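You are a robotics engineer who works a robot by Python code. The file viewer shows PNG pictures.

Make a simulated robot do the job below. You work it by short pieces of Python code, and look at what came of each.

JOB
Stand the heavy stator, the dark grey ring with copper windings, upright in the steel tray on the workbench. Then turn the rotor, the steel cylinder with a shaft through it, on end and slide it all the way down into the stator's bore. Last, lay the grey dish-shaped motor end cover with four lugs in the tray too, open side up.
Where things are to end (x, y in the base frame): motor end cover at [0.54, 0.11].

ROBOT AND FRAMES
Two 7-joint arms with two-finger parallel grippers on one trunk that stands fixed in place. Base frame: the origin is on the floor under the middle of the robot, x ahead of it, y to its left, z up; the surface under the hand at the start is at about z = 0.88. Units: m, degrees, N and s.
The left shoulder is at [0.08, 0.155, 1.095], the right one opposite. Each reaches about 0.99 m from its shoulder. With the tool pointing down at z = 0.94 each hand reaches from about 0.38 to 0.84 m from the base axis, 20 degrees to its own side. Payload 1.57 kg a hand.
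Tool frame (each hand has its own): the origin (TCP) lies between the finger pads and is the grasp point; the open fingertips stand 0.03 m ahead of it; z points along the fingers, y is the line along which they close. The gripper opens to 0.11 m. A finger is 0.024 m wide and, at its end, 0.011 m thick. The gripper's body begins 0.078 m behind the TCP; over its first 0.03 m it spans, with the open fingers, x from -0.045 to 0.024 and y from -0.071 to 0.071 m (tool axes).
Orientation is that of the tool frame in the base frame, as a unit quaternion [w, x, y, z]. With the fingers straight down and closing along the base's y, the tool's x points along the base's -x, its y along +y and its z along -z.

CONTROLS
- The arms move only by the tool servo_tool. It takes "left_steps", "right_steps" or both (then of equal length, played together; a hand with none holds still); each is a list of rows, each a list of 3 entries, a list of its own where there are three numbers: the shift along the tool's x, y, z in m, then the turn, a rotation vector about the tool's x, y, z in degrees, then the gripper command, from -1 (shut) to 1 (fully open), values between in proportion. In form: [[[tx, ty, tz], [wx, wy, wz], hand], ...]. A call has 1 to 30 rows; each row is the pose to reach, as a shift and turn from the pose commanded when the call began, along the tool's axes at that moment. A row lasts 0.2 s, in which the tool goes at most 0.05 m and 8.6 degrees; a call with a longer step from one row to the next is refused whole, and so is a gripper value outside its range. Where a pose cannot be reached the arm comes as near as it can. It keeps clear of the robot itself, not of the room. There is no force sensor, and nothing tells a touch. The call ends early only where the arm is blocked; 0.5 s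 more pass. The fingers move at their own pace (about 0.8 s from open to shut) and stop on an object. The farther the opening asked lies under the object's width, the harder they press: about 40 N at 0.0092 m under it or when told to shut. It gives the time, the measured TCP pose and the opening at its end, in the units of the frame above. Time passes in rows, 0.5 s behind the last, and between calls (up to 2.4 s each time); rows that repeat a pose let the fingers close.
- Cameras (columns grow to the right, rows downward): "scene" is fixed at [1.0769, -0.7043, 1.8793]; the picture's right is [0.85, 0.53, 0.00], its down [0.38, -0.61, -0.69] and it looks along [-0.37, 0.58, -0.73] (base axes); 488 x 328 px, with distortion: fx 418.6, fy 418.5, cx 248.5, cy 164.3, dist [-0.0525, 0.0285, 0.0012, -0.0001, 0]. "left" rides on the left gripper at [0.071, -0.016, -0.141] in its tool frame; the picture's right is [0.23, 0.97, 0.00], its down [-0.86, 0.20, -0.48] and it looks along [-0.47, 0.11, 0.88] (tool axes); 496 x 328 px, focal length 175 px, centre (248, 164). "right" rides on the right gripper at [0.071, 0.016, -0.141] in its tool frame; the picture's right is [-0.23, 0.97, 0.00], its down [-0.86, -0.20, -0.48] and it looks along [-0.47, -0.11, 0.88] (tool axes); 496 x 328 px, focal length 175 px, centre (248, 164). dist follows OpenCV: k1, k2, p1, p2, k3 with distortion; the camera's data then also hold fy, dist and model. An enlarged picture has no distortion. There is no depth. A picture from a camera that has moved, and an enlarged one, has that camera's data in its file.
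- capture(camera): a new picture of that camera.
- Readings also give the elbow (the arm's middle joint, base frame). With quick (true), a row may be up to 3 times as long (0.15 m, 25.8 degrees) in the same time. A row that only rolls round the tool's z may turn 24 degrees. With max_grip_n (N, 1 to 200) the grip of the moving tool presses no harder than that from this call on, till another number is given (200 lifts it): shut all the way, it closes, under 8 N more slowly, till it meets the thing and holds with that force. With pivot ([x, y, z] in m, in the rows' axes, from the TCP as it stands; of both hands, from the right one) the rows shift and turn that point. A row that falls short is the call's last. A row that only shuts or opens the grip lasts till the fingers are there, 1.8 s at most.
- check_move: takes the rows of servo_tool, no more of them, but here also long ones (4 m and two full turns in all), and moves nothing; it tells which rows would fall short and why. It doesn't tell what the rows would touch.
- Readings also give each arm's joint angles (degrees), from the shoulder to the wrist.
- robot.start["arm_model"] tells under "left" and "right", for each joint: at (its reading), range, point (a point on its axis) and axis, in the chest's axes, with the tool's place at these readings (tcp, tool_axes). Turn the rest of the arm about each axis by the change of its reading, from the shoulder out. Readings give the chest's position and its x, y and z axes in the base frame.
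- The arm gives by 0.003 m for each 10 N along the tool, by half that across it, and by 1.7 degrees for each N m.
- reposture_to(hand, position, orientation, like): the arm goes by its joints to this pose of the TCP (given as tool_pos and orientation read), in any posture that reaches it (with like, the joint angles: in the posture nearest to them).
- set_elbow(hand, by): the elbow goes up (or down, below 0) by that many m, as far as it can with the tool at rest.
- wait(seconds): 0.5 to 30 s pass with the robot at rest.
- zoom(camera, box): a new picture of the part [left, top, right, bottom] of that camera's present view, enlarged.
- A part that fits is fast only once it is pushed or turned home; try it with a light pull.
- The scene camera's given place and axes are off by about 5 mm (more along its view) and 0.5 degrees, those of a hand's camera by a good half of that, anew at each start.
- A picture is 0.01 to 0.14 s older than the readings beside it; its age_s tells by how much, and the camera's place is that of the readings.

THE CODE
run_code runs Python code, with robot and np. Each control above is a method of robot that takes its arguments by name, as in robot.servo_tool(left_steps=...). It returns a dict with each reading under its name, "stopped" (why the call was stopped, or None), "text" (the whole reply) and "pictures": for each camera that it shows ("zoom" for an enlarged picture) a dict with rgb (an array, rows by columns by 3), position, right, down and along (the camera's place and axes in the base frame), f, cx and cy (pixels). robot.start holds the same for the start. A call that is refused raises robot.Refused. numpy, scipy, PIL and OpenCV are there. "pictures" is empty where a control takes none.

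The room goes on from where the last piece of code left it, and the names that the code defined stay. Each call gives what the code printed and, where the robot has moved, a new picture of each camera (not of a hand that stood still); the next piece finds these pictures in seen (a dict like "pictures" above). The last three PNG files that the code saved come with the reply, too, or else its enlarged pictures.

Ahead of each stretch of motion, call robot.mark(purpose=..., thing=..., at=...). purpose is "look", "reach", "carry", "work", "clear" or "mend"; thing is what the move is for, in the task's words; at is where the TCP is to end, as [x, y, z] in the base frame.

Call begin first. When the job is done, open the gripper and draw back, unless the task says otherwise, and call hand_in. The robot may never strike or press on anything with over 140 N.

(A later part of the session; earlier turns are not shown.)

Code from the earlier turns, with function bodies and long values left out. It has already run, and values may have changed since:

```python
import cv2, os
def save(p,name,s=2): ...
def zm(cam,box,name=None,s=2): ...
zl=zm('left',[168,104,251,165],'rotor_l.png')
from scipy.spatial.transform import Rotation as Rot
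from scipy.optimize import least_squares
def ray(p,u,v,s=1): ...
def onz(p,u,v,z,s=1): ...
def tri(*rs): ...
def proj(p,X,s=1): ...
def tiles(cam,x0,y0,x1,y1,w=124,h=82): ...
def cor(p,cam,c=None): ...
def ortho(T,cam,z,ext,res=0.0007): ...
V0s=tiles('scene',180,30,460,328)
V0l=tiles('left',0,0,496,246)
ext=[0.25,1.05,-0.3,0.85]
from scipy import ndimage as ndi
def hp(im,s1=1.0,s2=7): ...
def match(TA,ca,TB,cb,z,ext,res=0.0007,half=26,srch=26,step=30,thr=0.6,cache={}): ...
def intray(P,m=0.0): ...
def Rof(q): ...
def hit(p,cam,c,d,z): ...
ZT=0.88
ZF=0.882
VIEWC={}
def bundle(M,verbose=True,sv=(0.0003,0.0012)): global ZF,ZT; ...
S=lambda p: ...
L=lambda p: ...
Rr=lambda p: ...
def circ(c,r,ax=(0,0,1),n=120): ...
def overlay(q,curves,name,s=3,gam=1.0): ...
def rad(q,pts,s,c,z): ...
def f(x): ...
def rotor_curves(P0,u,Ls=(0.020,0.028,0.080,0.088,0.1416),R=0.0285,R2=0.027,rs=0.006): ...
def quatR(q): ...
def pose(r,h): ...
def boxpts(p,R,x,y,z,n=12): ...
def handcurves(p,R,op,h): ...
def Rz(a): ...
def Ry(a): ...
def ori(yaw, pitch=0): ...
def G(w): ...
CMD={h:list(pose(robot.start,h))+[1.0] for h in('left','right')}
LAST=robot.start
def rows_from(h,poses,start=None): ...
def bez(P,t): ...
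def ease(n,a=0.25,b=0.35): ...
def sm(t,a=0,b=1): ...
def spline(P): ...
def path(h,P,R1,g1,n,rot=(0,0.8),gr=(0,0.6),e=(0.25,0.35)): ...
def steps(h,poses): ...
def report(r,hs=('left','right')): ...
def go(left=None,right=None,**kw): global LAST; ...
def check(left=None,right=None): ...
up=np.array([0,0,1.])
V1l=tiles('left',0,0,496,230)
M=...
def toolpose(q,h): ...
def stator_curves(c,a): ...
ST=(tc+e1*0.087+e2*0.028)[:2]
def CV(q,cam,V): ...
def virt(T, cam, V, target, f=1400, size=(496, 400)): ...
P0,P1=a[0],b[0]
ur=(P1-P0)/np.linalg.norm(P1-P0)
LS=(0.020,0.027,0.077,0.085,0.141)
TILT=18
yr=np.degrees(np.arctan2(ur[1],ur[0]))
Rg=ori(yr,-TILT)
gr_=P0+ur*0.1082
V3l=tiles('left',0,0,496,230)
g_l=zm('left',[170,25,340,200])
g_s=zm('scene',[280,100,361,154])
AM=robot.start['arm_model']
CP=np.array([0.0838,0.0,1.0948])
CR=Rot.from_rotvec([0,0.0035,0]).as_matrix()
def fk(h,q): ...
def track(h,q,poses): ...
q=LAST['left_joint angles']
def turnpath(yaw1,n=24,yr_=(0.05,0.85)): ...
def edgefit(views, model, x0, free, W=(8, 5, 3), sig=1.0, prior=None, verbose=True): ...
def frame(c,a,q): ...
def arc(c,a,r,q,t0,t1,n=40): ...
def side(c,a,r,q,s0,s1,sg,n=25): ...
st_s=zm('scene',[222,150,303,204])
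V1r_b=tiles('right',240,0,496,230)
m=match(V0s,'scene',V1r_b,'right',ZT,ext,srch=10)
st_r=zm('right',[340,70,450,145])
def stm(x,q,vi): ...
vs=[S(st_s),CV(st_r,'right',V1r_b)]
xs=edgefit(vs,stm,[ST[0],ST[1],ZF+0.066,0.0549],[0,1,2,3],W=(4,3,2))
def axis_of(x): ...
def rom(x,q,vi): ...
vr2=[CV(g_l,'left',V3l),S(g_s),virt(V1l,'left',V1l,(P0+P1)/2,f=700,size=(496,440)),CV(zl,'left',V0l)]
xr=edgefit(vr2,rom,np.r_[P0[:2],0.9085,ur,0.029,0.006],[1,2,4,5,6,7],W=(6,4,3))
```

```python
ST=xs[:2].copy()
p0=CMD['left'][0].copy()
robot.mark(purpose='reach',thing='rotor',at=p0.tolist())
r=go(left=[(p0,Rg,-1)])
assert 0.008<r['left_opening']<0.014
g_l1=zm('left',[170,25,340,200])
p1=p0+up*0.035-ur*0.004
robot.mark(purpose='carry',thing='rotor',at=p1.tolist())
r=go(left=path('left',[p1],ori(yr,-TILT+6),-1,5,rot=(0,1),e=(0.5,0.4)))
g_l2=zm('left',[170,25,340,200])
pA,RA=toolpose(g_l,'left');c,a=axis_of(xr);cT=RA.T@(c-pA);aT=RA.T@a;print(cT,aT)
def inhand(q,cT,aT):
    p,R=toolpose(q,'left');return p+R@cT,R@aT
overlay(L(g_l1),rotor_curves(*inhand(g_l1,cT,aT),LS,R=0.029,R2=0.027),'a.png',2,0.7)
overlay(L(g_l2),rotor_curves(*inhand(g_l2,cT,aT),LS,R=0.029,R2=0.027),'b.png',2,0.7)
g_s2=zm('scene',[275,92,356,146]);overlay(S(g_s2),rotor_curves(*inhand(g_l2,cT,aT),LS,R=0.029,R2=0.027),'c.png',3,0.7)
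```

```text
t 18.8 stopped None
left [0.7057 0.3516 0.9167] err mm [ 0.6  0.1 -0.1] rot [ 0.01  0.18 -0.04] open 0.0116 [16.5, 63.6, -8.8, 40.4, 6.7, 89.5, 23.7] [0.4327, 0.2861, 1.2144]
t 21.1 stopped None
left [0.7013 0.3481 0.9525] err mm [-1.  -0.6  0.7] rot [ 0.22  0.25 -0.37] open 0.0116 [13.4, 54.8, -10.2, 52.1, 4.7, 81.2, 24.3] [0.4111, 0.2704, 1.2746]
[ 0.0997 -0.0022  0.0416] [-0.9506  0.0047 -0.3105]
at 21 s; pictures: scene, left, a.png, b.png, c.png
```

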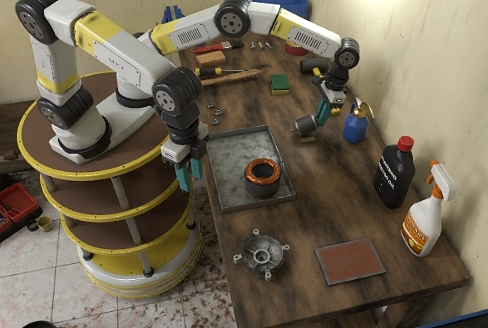

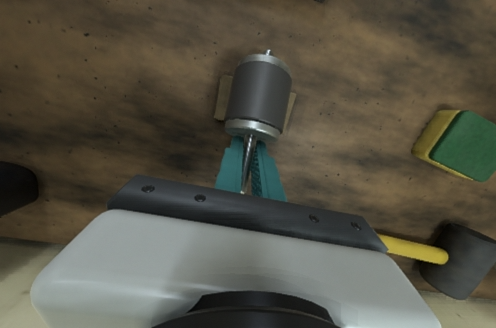

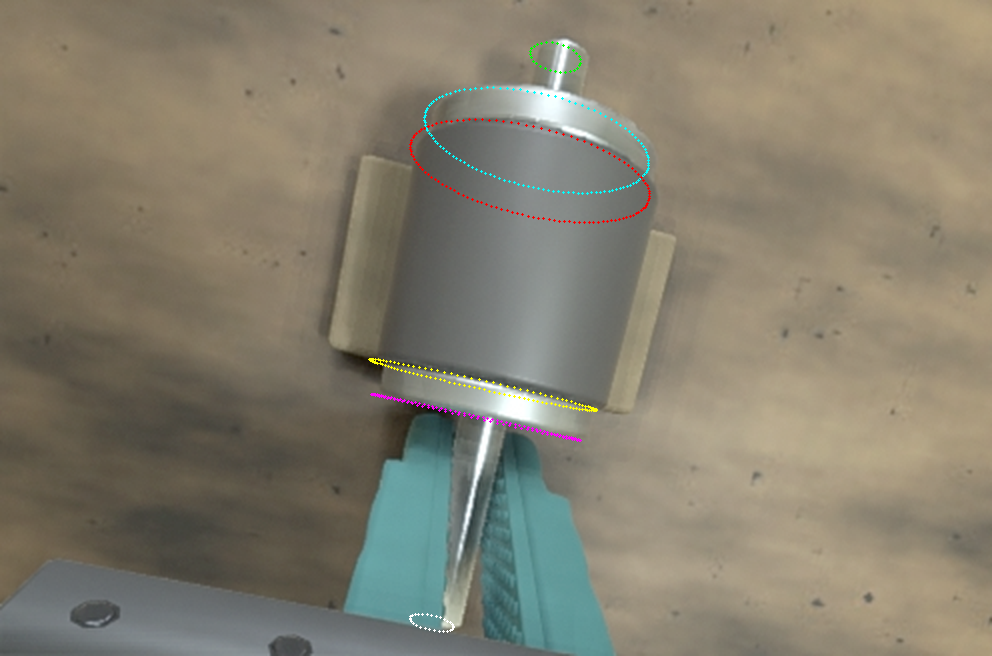

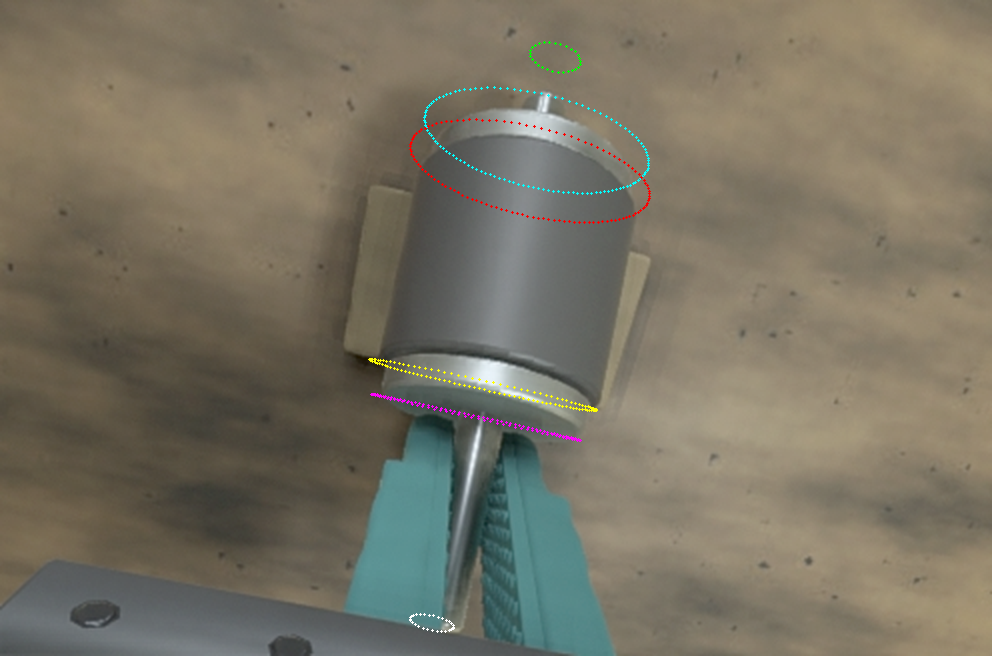

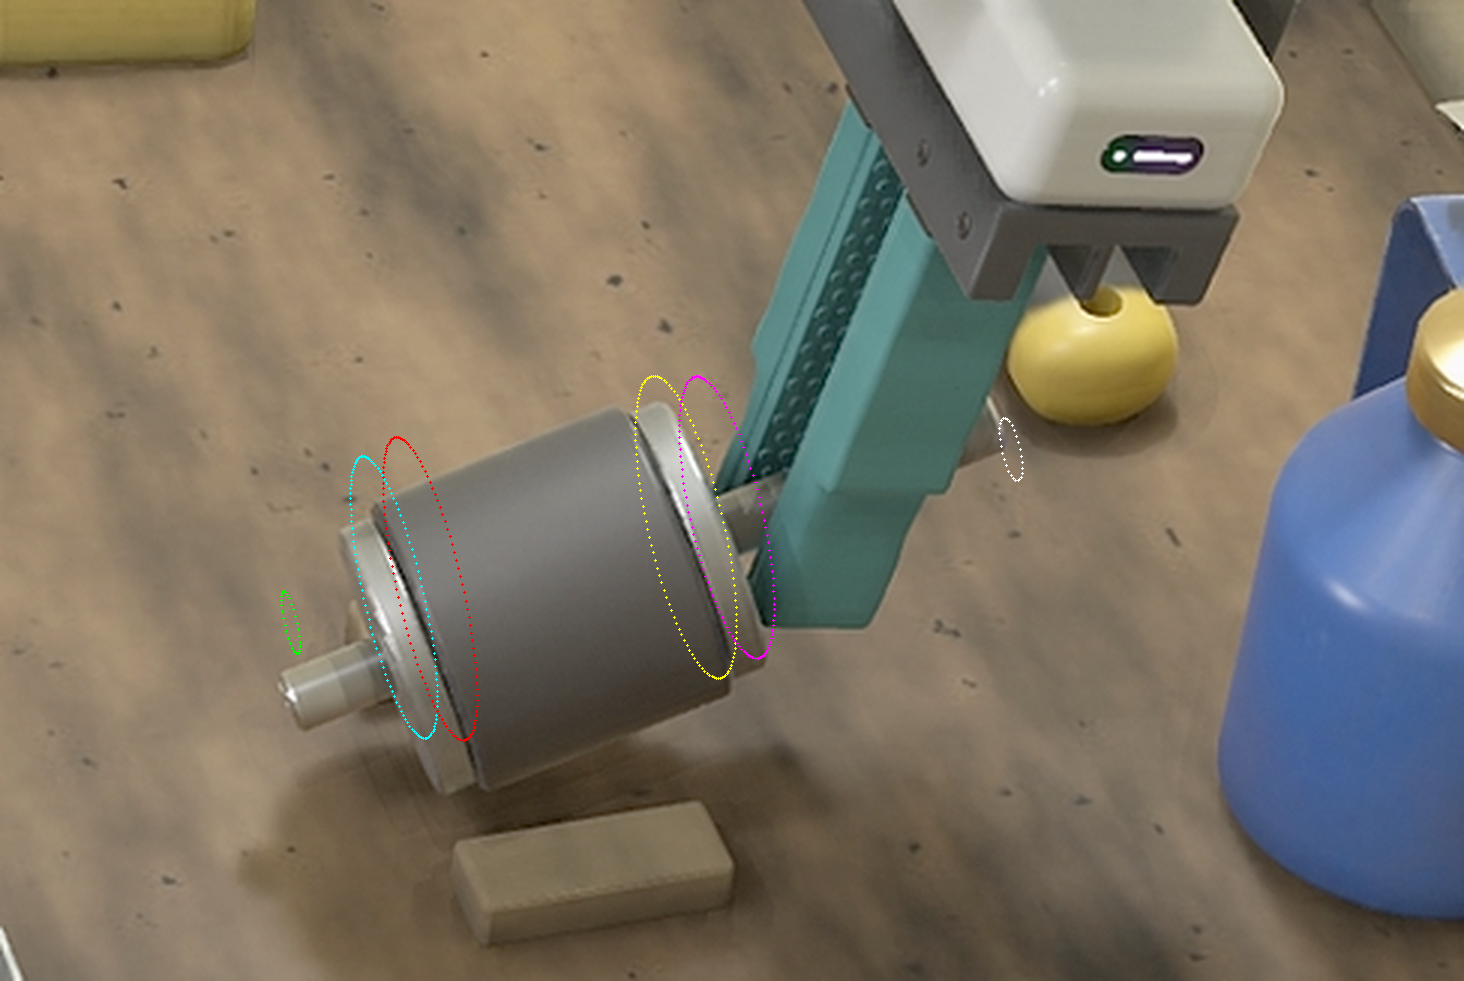

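```python
g_l3=zm('left',[170,25,340,200]);g_s3=zm('scene',[275,92,356,146])
print('diff',np.abs(g_l3['rgb'].astype(float)-g_l2['rgb']).mean())
RR=0.0291
def rom2(x,q,vi):
    c,a=axis_of(x);out=[side(c,a,RR,q,0.030,0.074,1),side(c,a,RR,q,0.030,0.074,-1)]
    out+=[arc(c+a*0.020,a,0.027,q,-55,55)] if vi==0 else [side(c,a,0.006,q,0.003,0.012,1,10),side(c,a,0.006,q,0.003,0.012,-1,10)]
    return out
def fit_inhand(ql,qs,cT,aT,W=(14,8,4,3)):
    c,a=inhand(ql,cT,aT);k=3+np.abs(a).argmax()
    x=edgefit([L(ql),S(qs)],rom2,np.r_[c,a],[i for i in range(6) if i!=k],W=W)
    c,a=axis_of(x);p,R=toolpose(ql,'left');return R.T@(c-p),R.T@a,c,a
th=np.radians(28);a0=np.array([-np.cos(th),0,-np.sin(th)]);c0=np.array([0,0,0.0085])-a0*0.107
for ql,qs in((g_l2,g_s2),(g_l3,g_s3)):
    cT,aT,c,a=fit_inhand(ql,qs,c0,a0);print(cT,aT,np.degrees(np.arctan2(-aT[2],-aT[0])),c,a,'cross',cT-aT*cT[0]/aT[0],-cT[0]/aT[0])
overlay(L(g_l3),rotor_curves(c,a,LS,R=0.029,R2=0.027),'a.png',2,0.7);overlay(S(g_s3),rotor_curves(c,a,LS,R=0.029,R2=0.027),'b.png',3,0.7)
```

```text
diff 7.271128376606347
[(0, 0, 25, 0.03, 0.11), (0, 1, 25, 0.01, 0.11), (0, 2, 40, 0.0, 0.1), (1, 0, 25, -0.0, 0.44), (1, 1, 25, 0.01, 0.01), (1, 2, 10, 0.03, 0.04), (1, 3, 10, -0.11, 0.11)]
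[ 0.0915 -0.      0.0624] [-0.8662 -0.0019 -0.4997] 29.97869884572724 [0.6297 0.2765 0.9099] [0.6779 0.6663 0.3106] cross [ 0.     -0.0002  0.0096] 0.1056739889712325
[(0, 0, 25, 0.01, 0.12), (0, 1, 25, -0.0, 0.01), (0, 2, 40, -0.0, 0.11), (1, 0, 25, 0.0, 0.55), (1, 1, 25, -0.0, 0.01), (1, 2, 10, 0.11, 0.11), (1, 3, 10, -0.18, 0.18)]
[ 0.0915 -0.      0.0625] [-0.8656 -0.002  -0.5008] 30.052836896986054 [0.6297 0.2765 0.9099] [0.6777 0.6659 0.3118] cross [ 0.     -0.0003  0.0095] 0.10571707907183858
at 21 s; pictures: a.png, b.png
```

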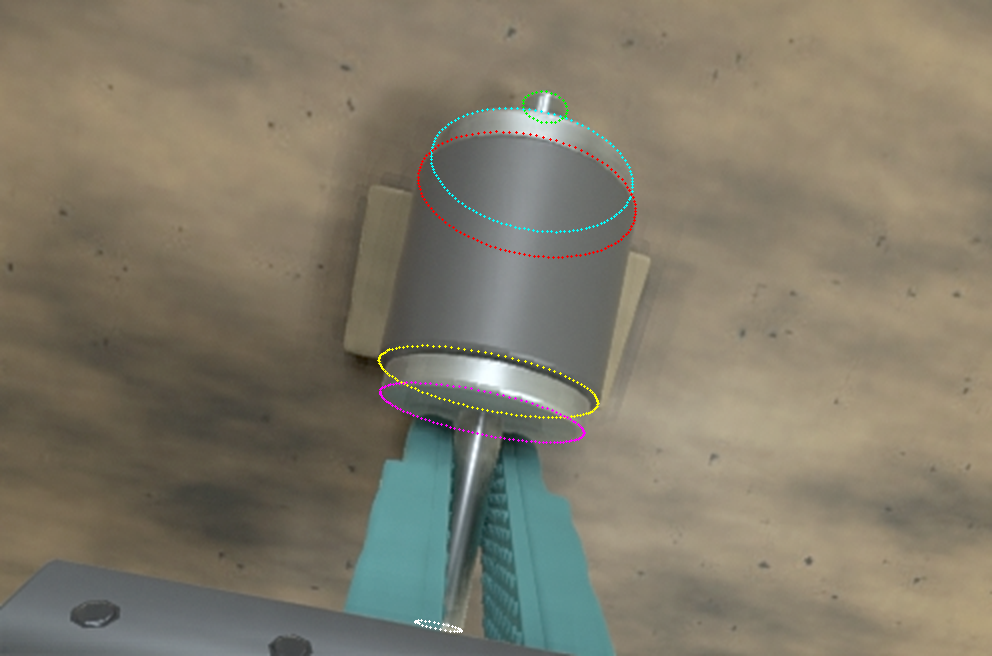

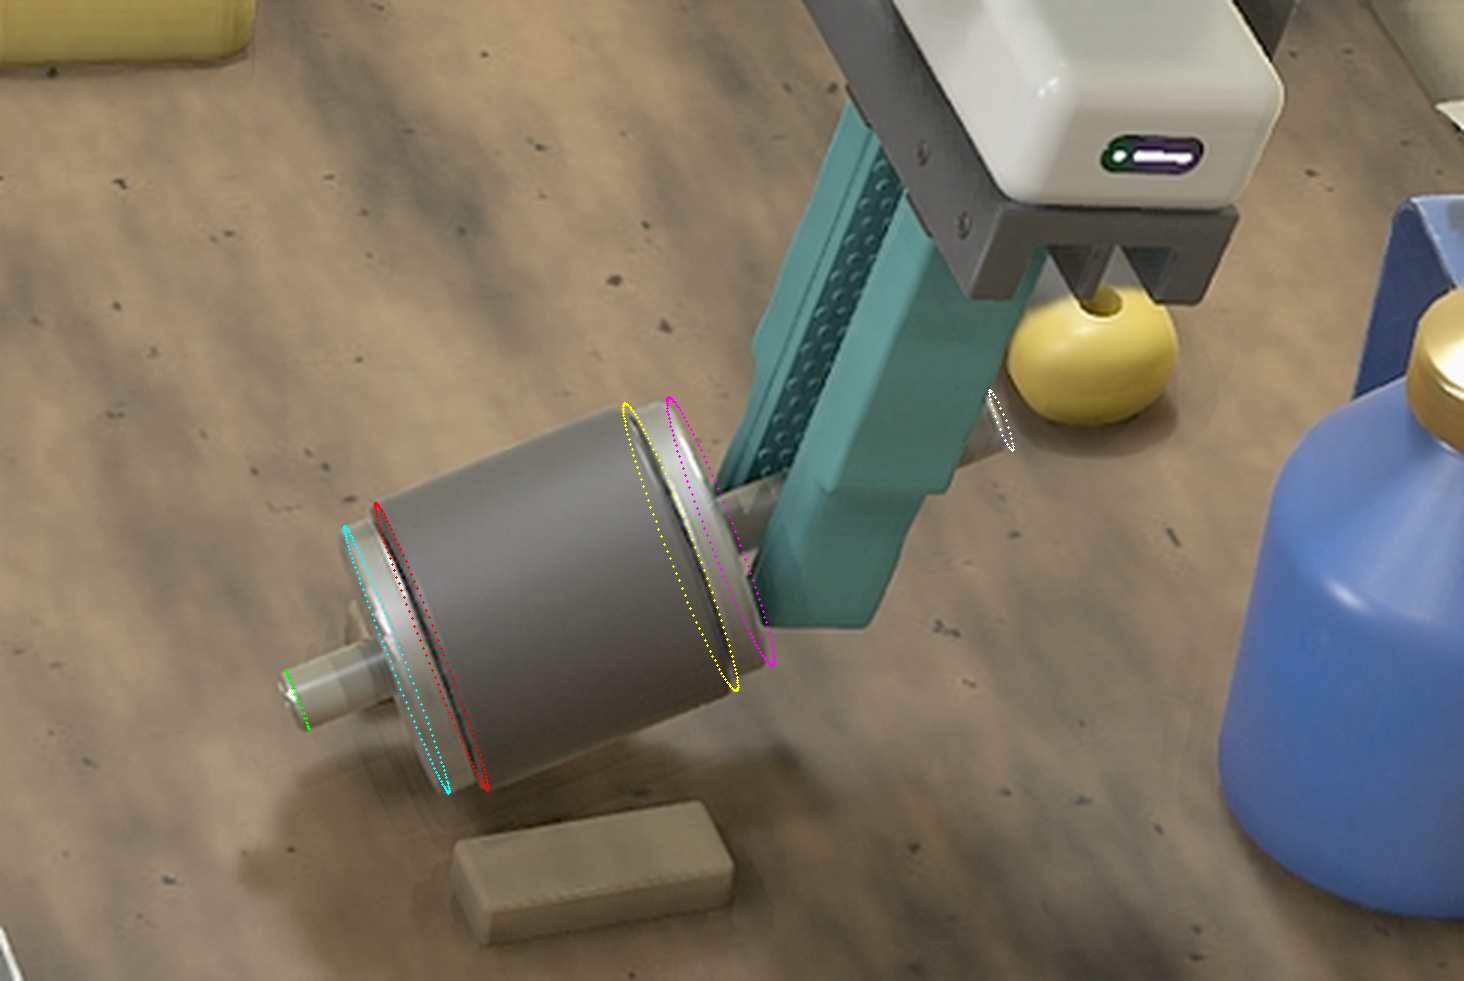

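```python
ang=np.degrees(np.arctan2(-aT[2],-aT[0]));Y1=-10
Rf=ori(Y1,90-ang);hov=np.r_[ST,0.980]-Rf@cT
p0=CMD['left'][0].copy();pit0=-TILT+6
f=spline([p0,p0+up*0.055-ur*0.012,p0+up*0.125-ur*0.055,hov+[0.005,0.08,0.012],hov])
pl=[(f(s),ori(yr+(Y1-yr)*sm(s,0.03,0.88),pit0+(90-ang-pit0)*(0.4*sm(s,0.0,1.0)+0.6*s)),-1) for s in ease(25,0.25,0.3)]
print(steps('left',pl),hov)
for (p,R,g),(qq,el,wr) in list(zip(pl,track('left',LAST['left_joint angles'],pl)))[::2]:print(p.round(3),'tip',(p+R@cT).round(3),qq.round(0))
assert 'every row' in check(left=pl)['text']
robot.mark(purpose='carry',thing='rotor',at=hov.tolist())
r=go(left=pl)
```

```text
(np.float64(0.0225), np.float64(7.13)) [0.6538 0.0302 1.0905]
[0.702 0.348 0.954] tip [0.63  0.276 0.911] [ 14.  56. -10.  51.   5.  82.  25.]
[0.7   0.346 0.968] tip [0.628 0.275 0.922] [ 13.  53. -11.  54.   4.  80.  25.]
[0.694 0.34  0.995] tip [0.623 0.273 0.943] [ 10.  48. -11.  60.   3.  76.  25.]
[0.682 0.328 1.034] tip [0.611 0.272 0.97 ] [  6.  39. -12.  70.  -2.  68.  23.]
[0.669 0.301 1.065] tip [0.599 0.261 0.989] [  1.  30. -12.  83.  -7.  58.  21.]
[0.663 0.259 1.081] tip [0.6   0.237 0.993] [ -3.  23. -11.  94. -12.  45.  19.]
[0.661 0.215 1.089] tip [0.61  0.207 0.991] [ -7.  17. -10. 105. -17.  31.  17.]
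[0.66  0.171 1.094] tip [0.625 0.171 0.989] [ -9.  14.  -8. 113. -21.  17.  16.]
[0.659 0.126 1.096] tip [0.64  0.128 0.987] [-18.  13. -15. 120. -27.   3.  20.]
[0.657 0.084 1.096] tip [0.651 0.085 0.985] [-40.  16. -35. 125. -21. -10.  18.]
[0.655 0.054 1.093] tip [0.658 0.053 0.983] [-50.  20. -43. 127. -12. -18.  14.]
[0.654 0.036 1.091] tip [0.661 0.035 0.981] [-54.  22. -45. 128.  -8. -22.  13.]
[0.654 0.03  1.09 ] tip [0.662 0.029 0.98 ] [-55.  23. -46. 128.  -6. -23.  13.]
every row is in reach
t 27.4 stopped None
left [0.6516 0.0289 1.0907] err mm [-2.2 -1.3  0.2] rot [ 0.1   0.22 -0.02] open 0.0116 [-60.3, 23.4, -51.3, 129.0, -9.5, -22.8, 17.0] [0.1933, 0.0756, 1.4627]
at 27 s; pictures: scene, left
```

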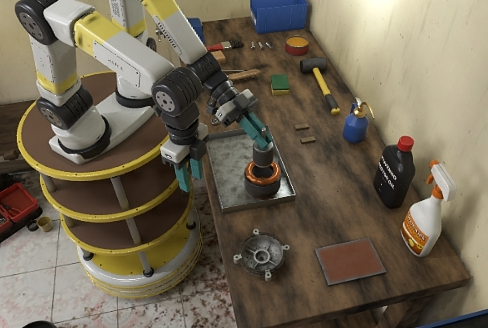

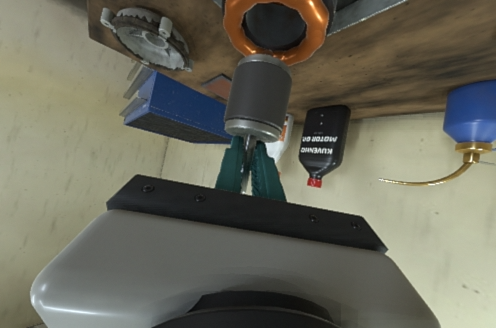

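```python
h_l=zm('left',[170,25,340,200]);h_s=zm('scene',[208,128,316,200]);h_r=zm('right',[376,62,496,142]);h_l2=zm('left',[205,0,345,92])
Rv=lambda q:CV(q,'right',V1r_b)
print(h_r['position'],V1r_b[0]['position'],toolpose(h_l,'left')[0]-CMD['left'][0])
cT2,aT2,c,a=fit_inhand(h_l,h_s,cT,aT,W=(8,4,3));print(cT2,aT2,np.degrees(np.arctan2(-aT2[2],-aT2[0])),c,a,c[:2]-ST)
cur=rotor_curves(c,a,LS,R=0.029,R2=0.027)+stator_curves(xs[:3],up)[:2]
overlay(S(h_s),cur,'a.png',3,0.7);overlay(Rv(h_r),cur,'b.png',3,0.7);overlay(L(h_l2),cur,'c.png',3,0.6)
```

```text
[ 0.5285 -0.1944  1.2707] [ 0.5278 -0.1929  1.2718] [-0.002  -0.0004 -0.0001]
[(0, 0, 25, 0.73, 0.73), (0, 1, 25, -0.04, 0.14), (0, 2, 40, -0.02, 0.12), (1, 0, 25, -0.14, 0.58), (1, 1, 25, 0.05, 0.05), (1, 2, 10, -0.47, 0.47), (1, 3, 10, 0.1, 0.25)]
[ 0.0915 -0.0001  0.0635] [-0.8629 -0.     -0.5053] 30.351423182149578 [0.6609 0.028  0.9794] [-0.0058  0.0019  1.    ] [-0.001  -0.0007]
at 27 s; pictures: a.png, b.png, c.png
```

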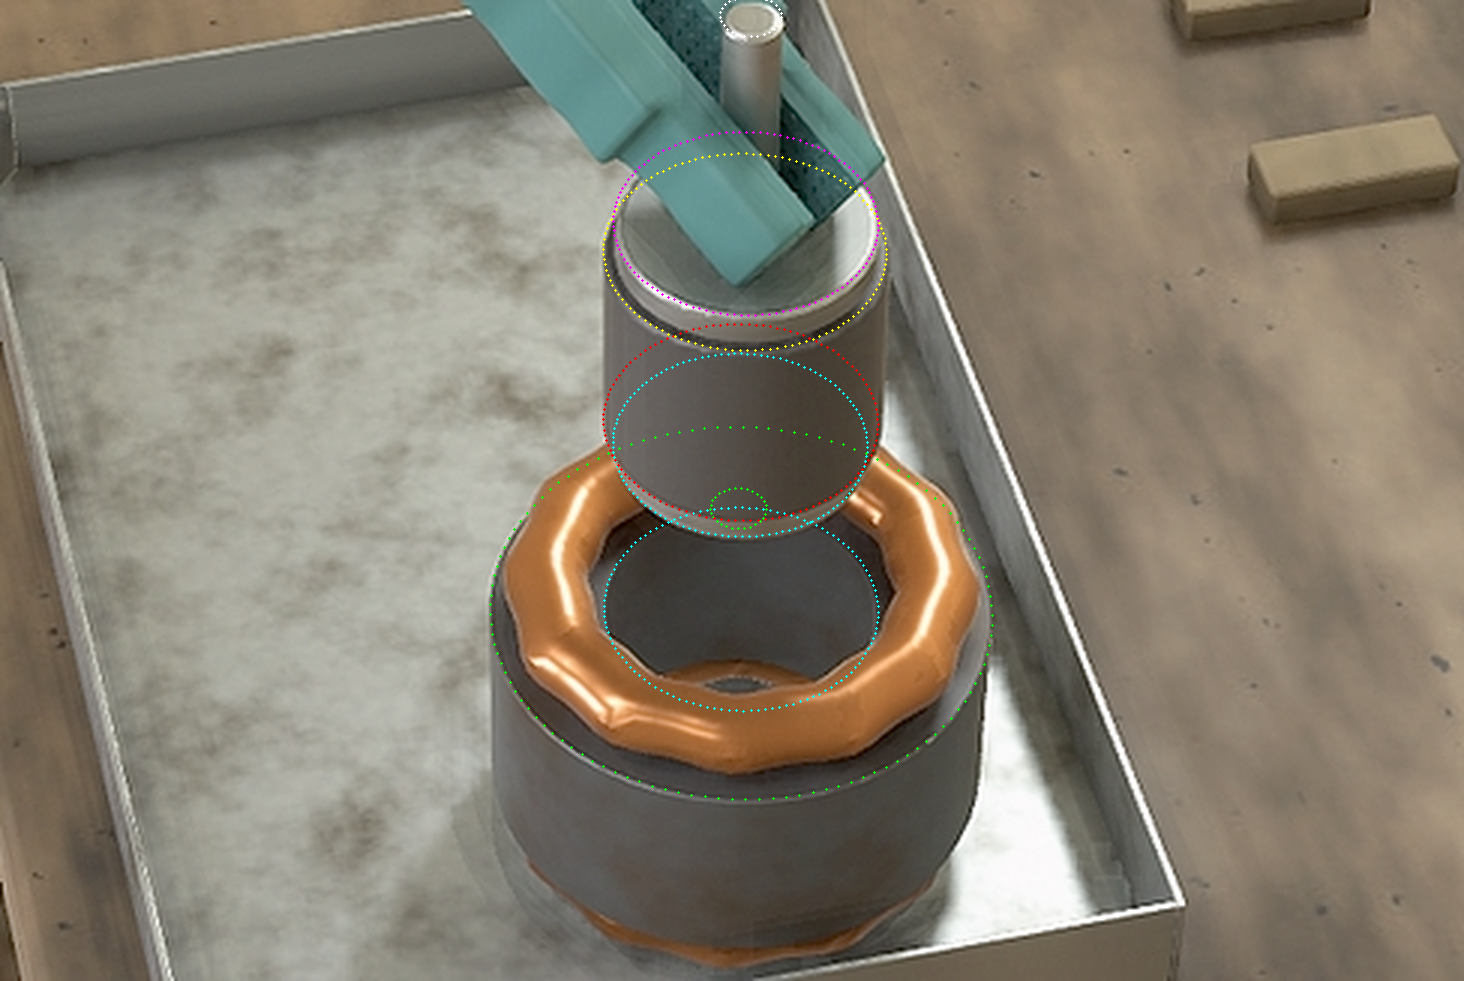

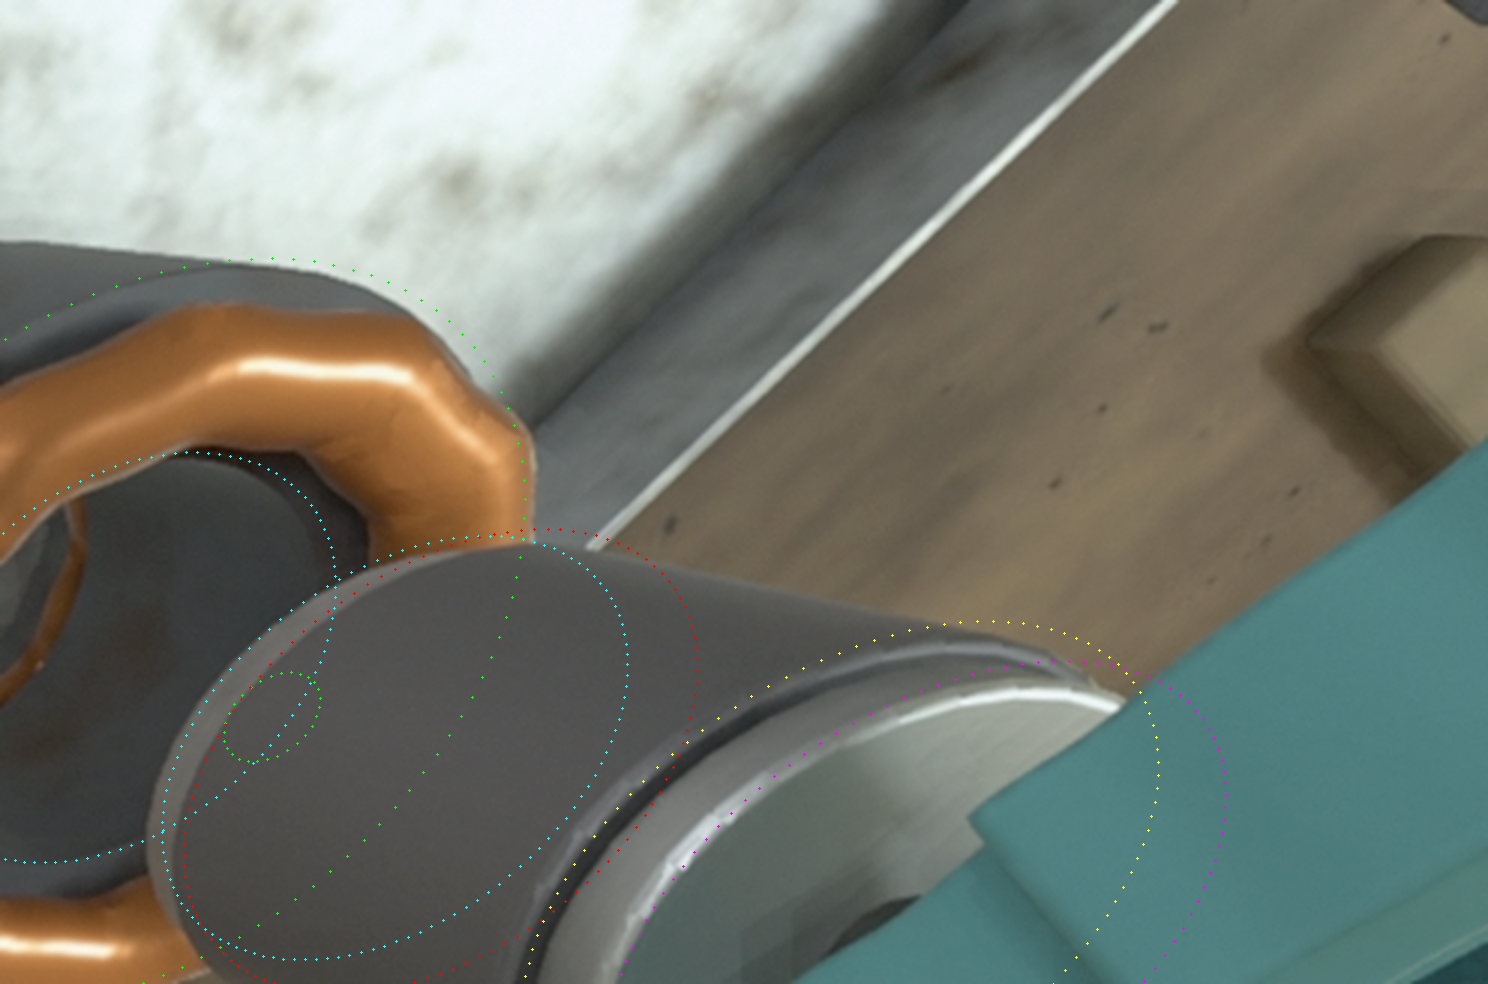

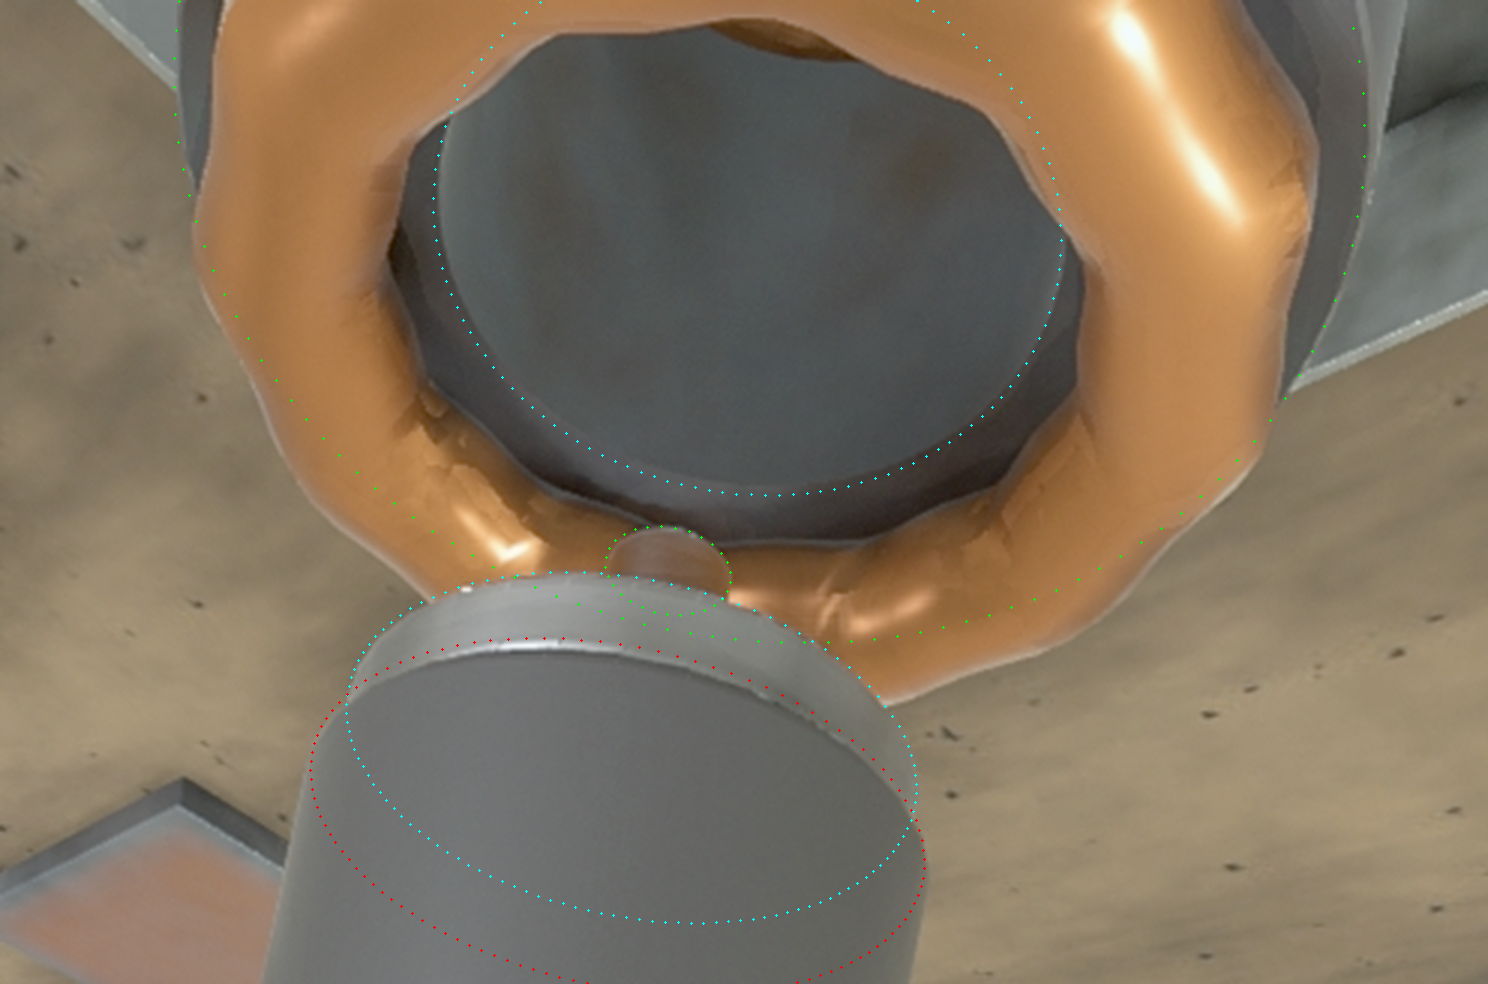

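```python
V4r=tiles('right',240,0,496,230);V4l=tiles('left',80,0,496,130)
for V,c_ in((V4r,'right'),(V4l,'left')):
    m=match(V0s,'scene',V,c_,ZT,[0.35,1.05,-0.3,0.6],srch=14,step=22);print(len(m['Pa']),np.median(m['Pb']-m['Pa'],0));M.append(m)
bundle(M,sv=(0.0007,0.0015))
print([(VIEWC[id(V[0])][:3]*1000).round(2).tolist()+np.degrees(VIEWC[id(V[0])][3:]).round(2).tolist() for V in(V4r,V4l)])
j_s=zm('scene',[222,135,303,200]);j_r=zm('right',[345,62,475,148])
def joint(views,x0,W=(6,4,3),srange=(0.030,0.074)):
    def md(x,q,vi):
        c=np.array([x[0],x[1],x[2]]);a=np.array([x[3],x[4],1]);a/=np.linalg.norm(a);sc=np.array([x[5],x[6],x[7]])
        out=[side(c,a,x[8],q,*srange,1),side(c,a,x[8],q,*srange,-1)]
        if vi<2: out+=[side(sc,up,x[9],q,-0.047,-0.004,1),side(sc,up,x[9],q,-0.047,-0.004,-1),arc(sc,up,x[9],q,-50,50)]
        if vi==2: out+=[arc(c+a*0.020,a,0.027,q,-55,55)]
        if vi==3: out=[arc(sc,up,x[10],q,110,250)]
        return out
    return edgefit(views,md,x0,list(range(11)),W=W)
views=[S(j_s),CV(j_r,'right',V4r),CV(h_l,'left',V4l),CV(h_l2,'left',V4l)]
xj=joint(views,np.r_[c,a[:2],xs[:3],0.0292,0.0548,0.030]);print(xj,'tip-bore mm',(xj[:2]-xj[5:7])*1000,'tilt',np.degrees(xj[3:5]))
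c=xj[:3];a=np.r_[xj[3:5],1];cur=rotor_curves(c,a,LS,R=xj[8],R2=0.027)+stator_curves(xj[5:8],up)[:2]
for v,n in zip([views[0],views[1],views[3]],'abc'):overlay(v,cur,n+'.png',3,0.7)
```

```text
230 [ 0.0002 -0.0014  0.    ]
206 [-0.0011 -0.0006  0.    ]
scene [-3.0708  1.0225 16.3143] [-0.259  -0.087   0.1517] sd [1.3 1.2 2.2] [0.01 0.05 0.05]
left [-0.7341 -0.2364 -4.0371] [ 0.1372  0.2794 -0.142 ] sd [0.9 0.8 0.7] [0.04 0.05 0.06]
right [ 0.8687 -0.7855  1.7779] [-0.2595 -0.2076  0.3363] sd [1.1 0.8 1. ] [0.05 0.06 0.07]
ZT 0.87895347711729 ZF 0.8809540006222095 [0.0009 0.0009]
median err mm [(388, 0.17), (195, 0.18), (183, 0.13), (89, 0.21), (43, 0.25), (132, 0.15), (78, 0.19), (73, 0.24), (89, 0.12), (131, 0.14), (222, 0.16), (206, 0.21)]
[[0.13, -0.04, -0.52, 0.02, 0.05, -0.02], [-0.49, -0.23, 0.11, -0.01, 0.05, 0.05]]
[(0, 0, 25, -0.03, 0.56), (0, 1, 25, -0.04, 0.05), (0, 2, 25, 0.0, 0.0), (0, 3, 25, -0.14, 0.15), (0, 4, 40, -0.0, 0.0), (1, 0, 10, -0.09, 0.09), (1, 1, 25, 0.18, 0.25), (1, 2, 25, 0.01, 0.12), (1, 3, 25, 0.02, 0.02), (1, 4, 40, -0.12, 0.12), (2, 0, 25, 0.14, 0.57), (2, 1, 25, -0.11, 0.11), (2, 2, 40, 0.08, 0.17), (3, 0, 40, 0.02, 0.22)]
[ 0.6616  0.028   0.9791 -0.0081 -0.012   0.6616  0.0288  0.9478  0.0292  0.0548  0.0291] tip-bore mm [-0.0703 -0.791 ] tilt [-0.4668 -0.6883]
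at 27 s; pictures: a.png, b.png, c.png
```

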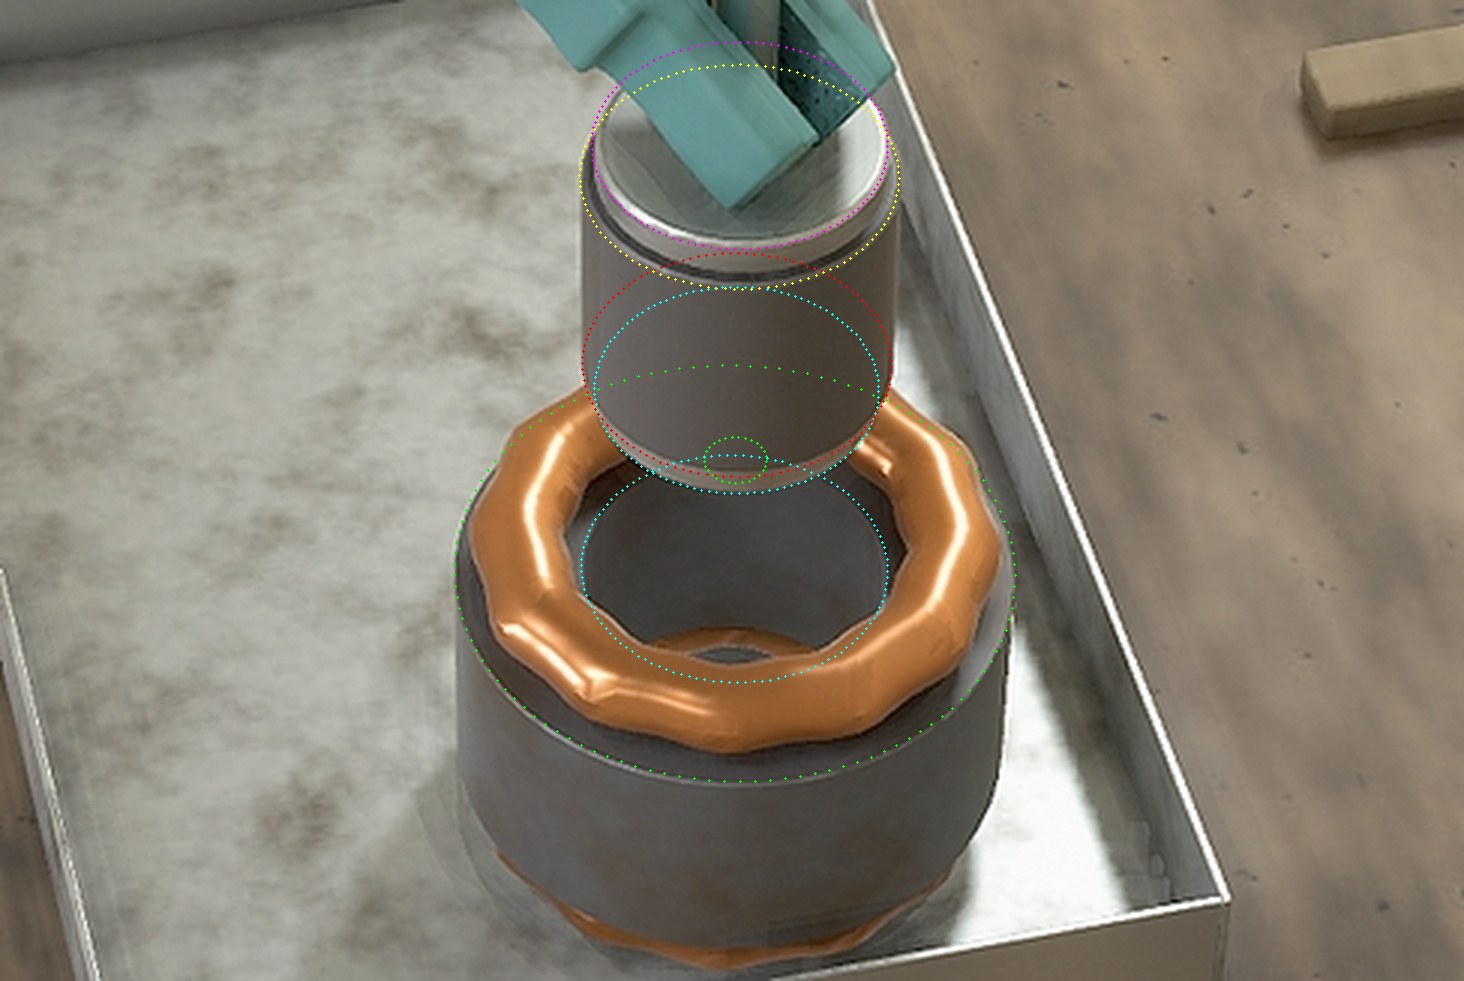

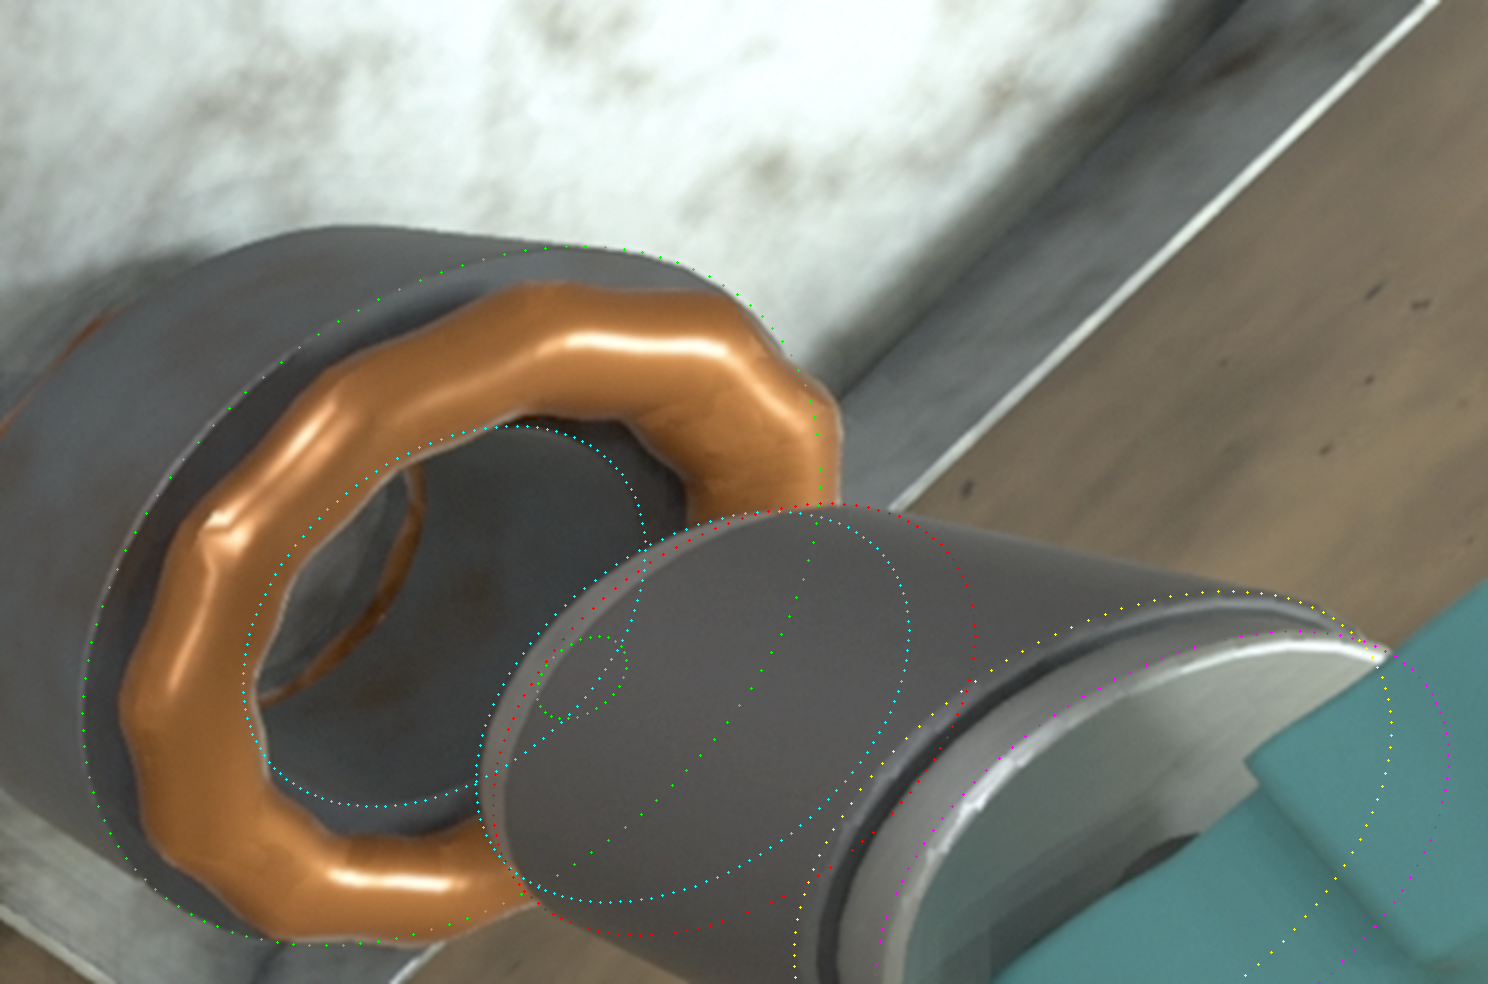

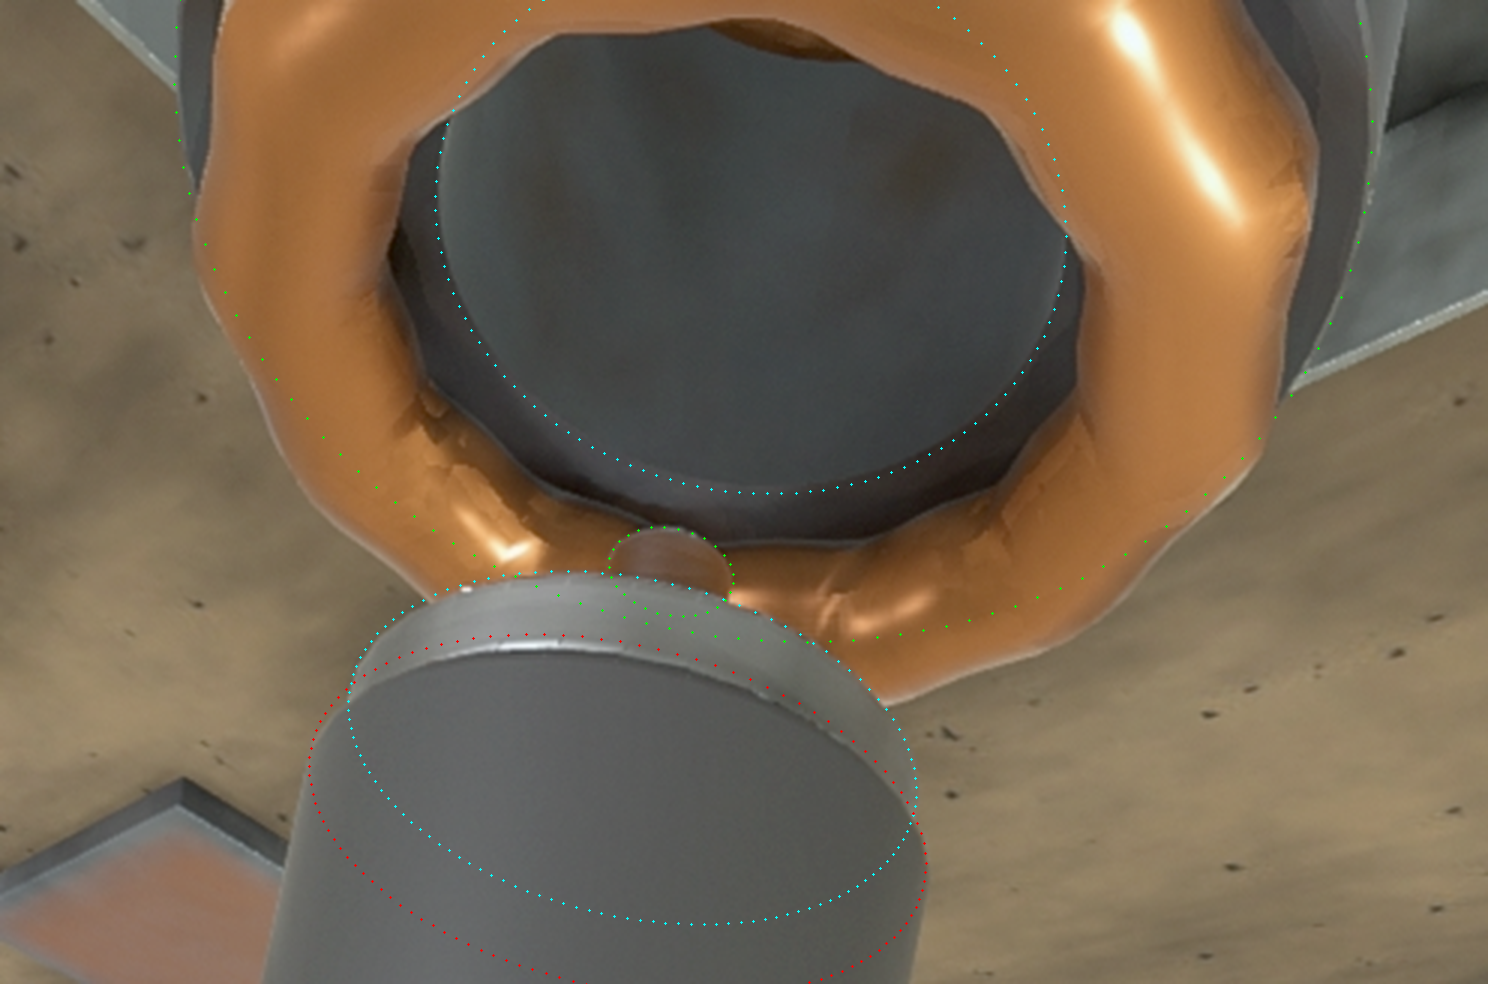

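```python
p0,Ra=CMD['left'][:2];core=p0+Ra@(cT2+aT2*0.05)
dR=Ry(0.35);R1=dR@Ra
p1=core+dR@(p0-core)+np.array([0.0009,0.0010,-0.047])
robot.mark(purpose='carry',thing='rotor',at=p1.tolist())
r=go(left=path('left',[np.r_[p1[:2],p0[2]-0.015],p1],R1,-1,7,rot=(0,0.5),e=(0.35,0.5)))
k_l=zm('left',[170,0,340,200]);k_s=zm('scene',[222,143,303,200]);k_r=zm('right',[345,62,465,142]);k_l2=zm('left',[195,10,335,102])
print(toolpose(k_l,'left')[0]-CMD['left'][0],k_r['position'],j_r['position'])
c,a=inhand(k_l,cT2,aT2);print(c,a)
cur=rotor_curves(c,a,LS,R=0.0292,R2=0.027)+stator_curves(xj[5:8],up)[:2]
overlay(S(k_s),[],'a.png',3,0.6);overlay(k_r,[],'b.png',3,0.6);overlay(L(k_l2),[],'c.png',3,0.6)
```

```text
t 29.0 stopped None
left [0.6542 0.03   1.0472] err mm [-0.9 -1.2  3.7] rot [-0.25 -0.26 -0.35] open 0.0116 [-54.6, 29.3, -46.8, 130.6, -10.1, -30.5, 19.7] [0.2264, 0.052, 1.4427]
[-0.002  -0.0024  0.004 ] [ 0.528  -0.1945  1.271 ] [ 0.5285 -0.1944  1.2707]
[0.6621 0.0265 0.9366] [-0.0057  0.0061  1.    ]
at 29 s; pictures: scene, left, a.png, b.png, c.png
```

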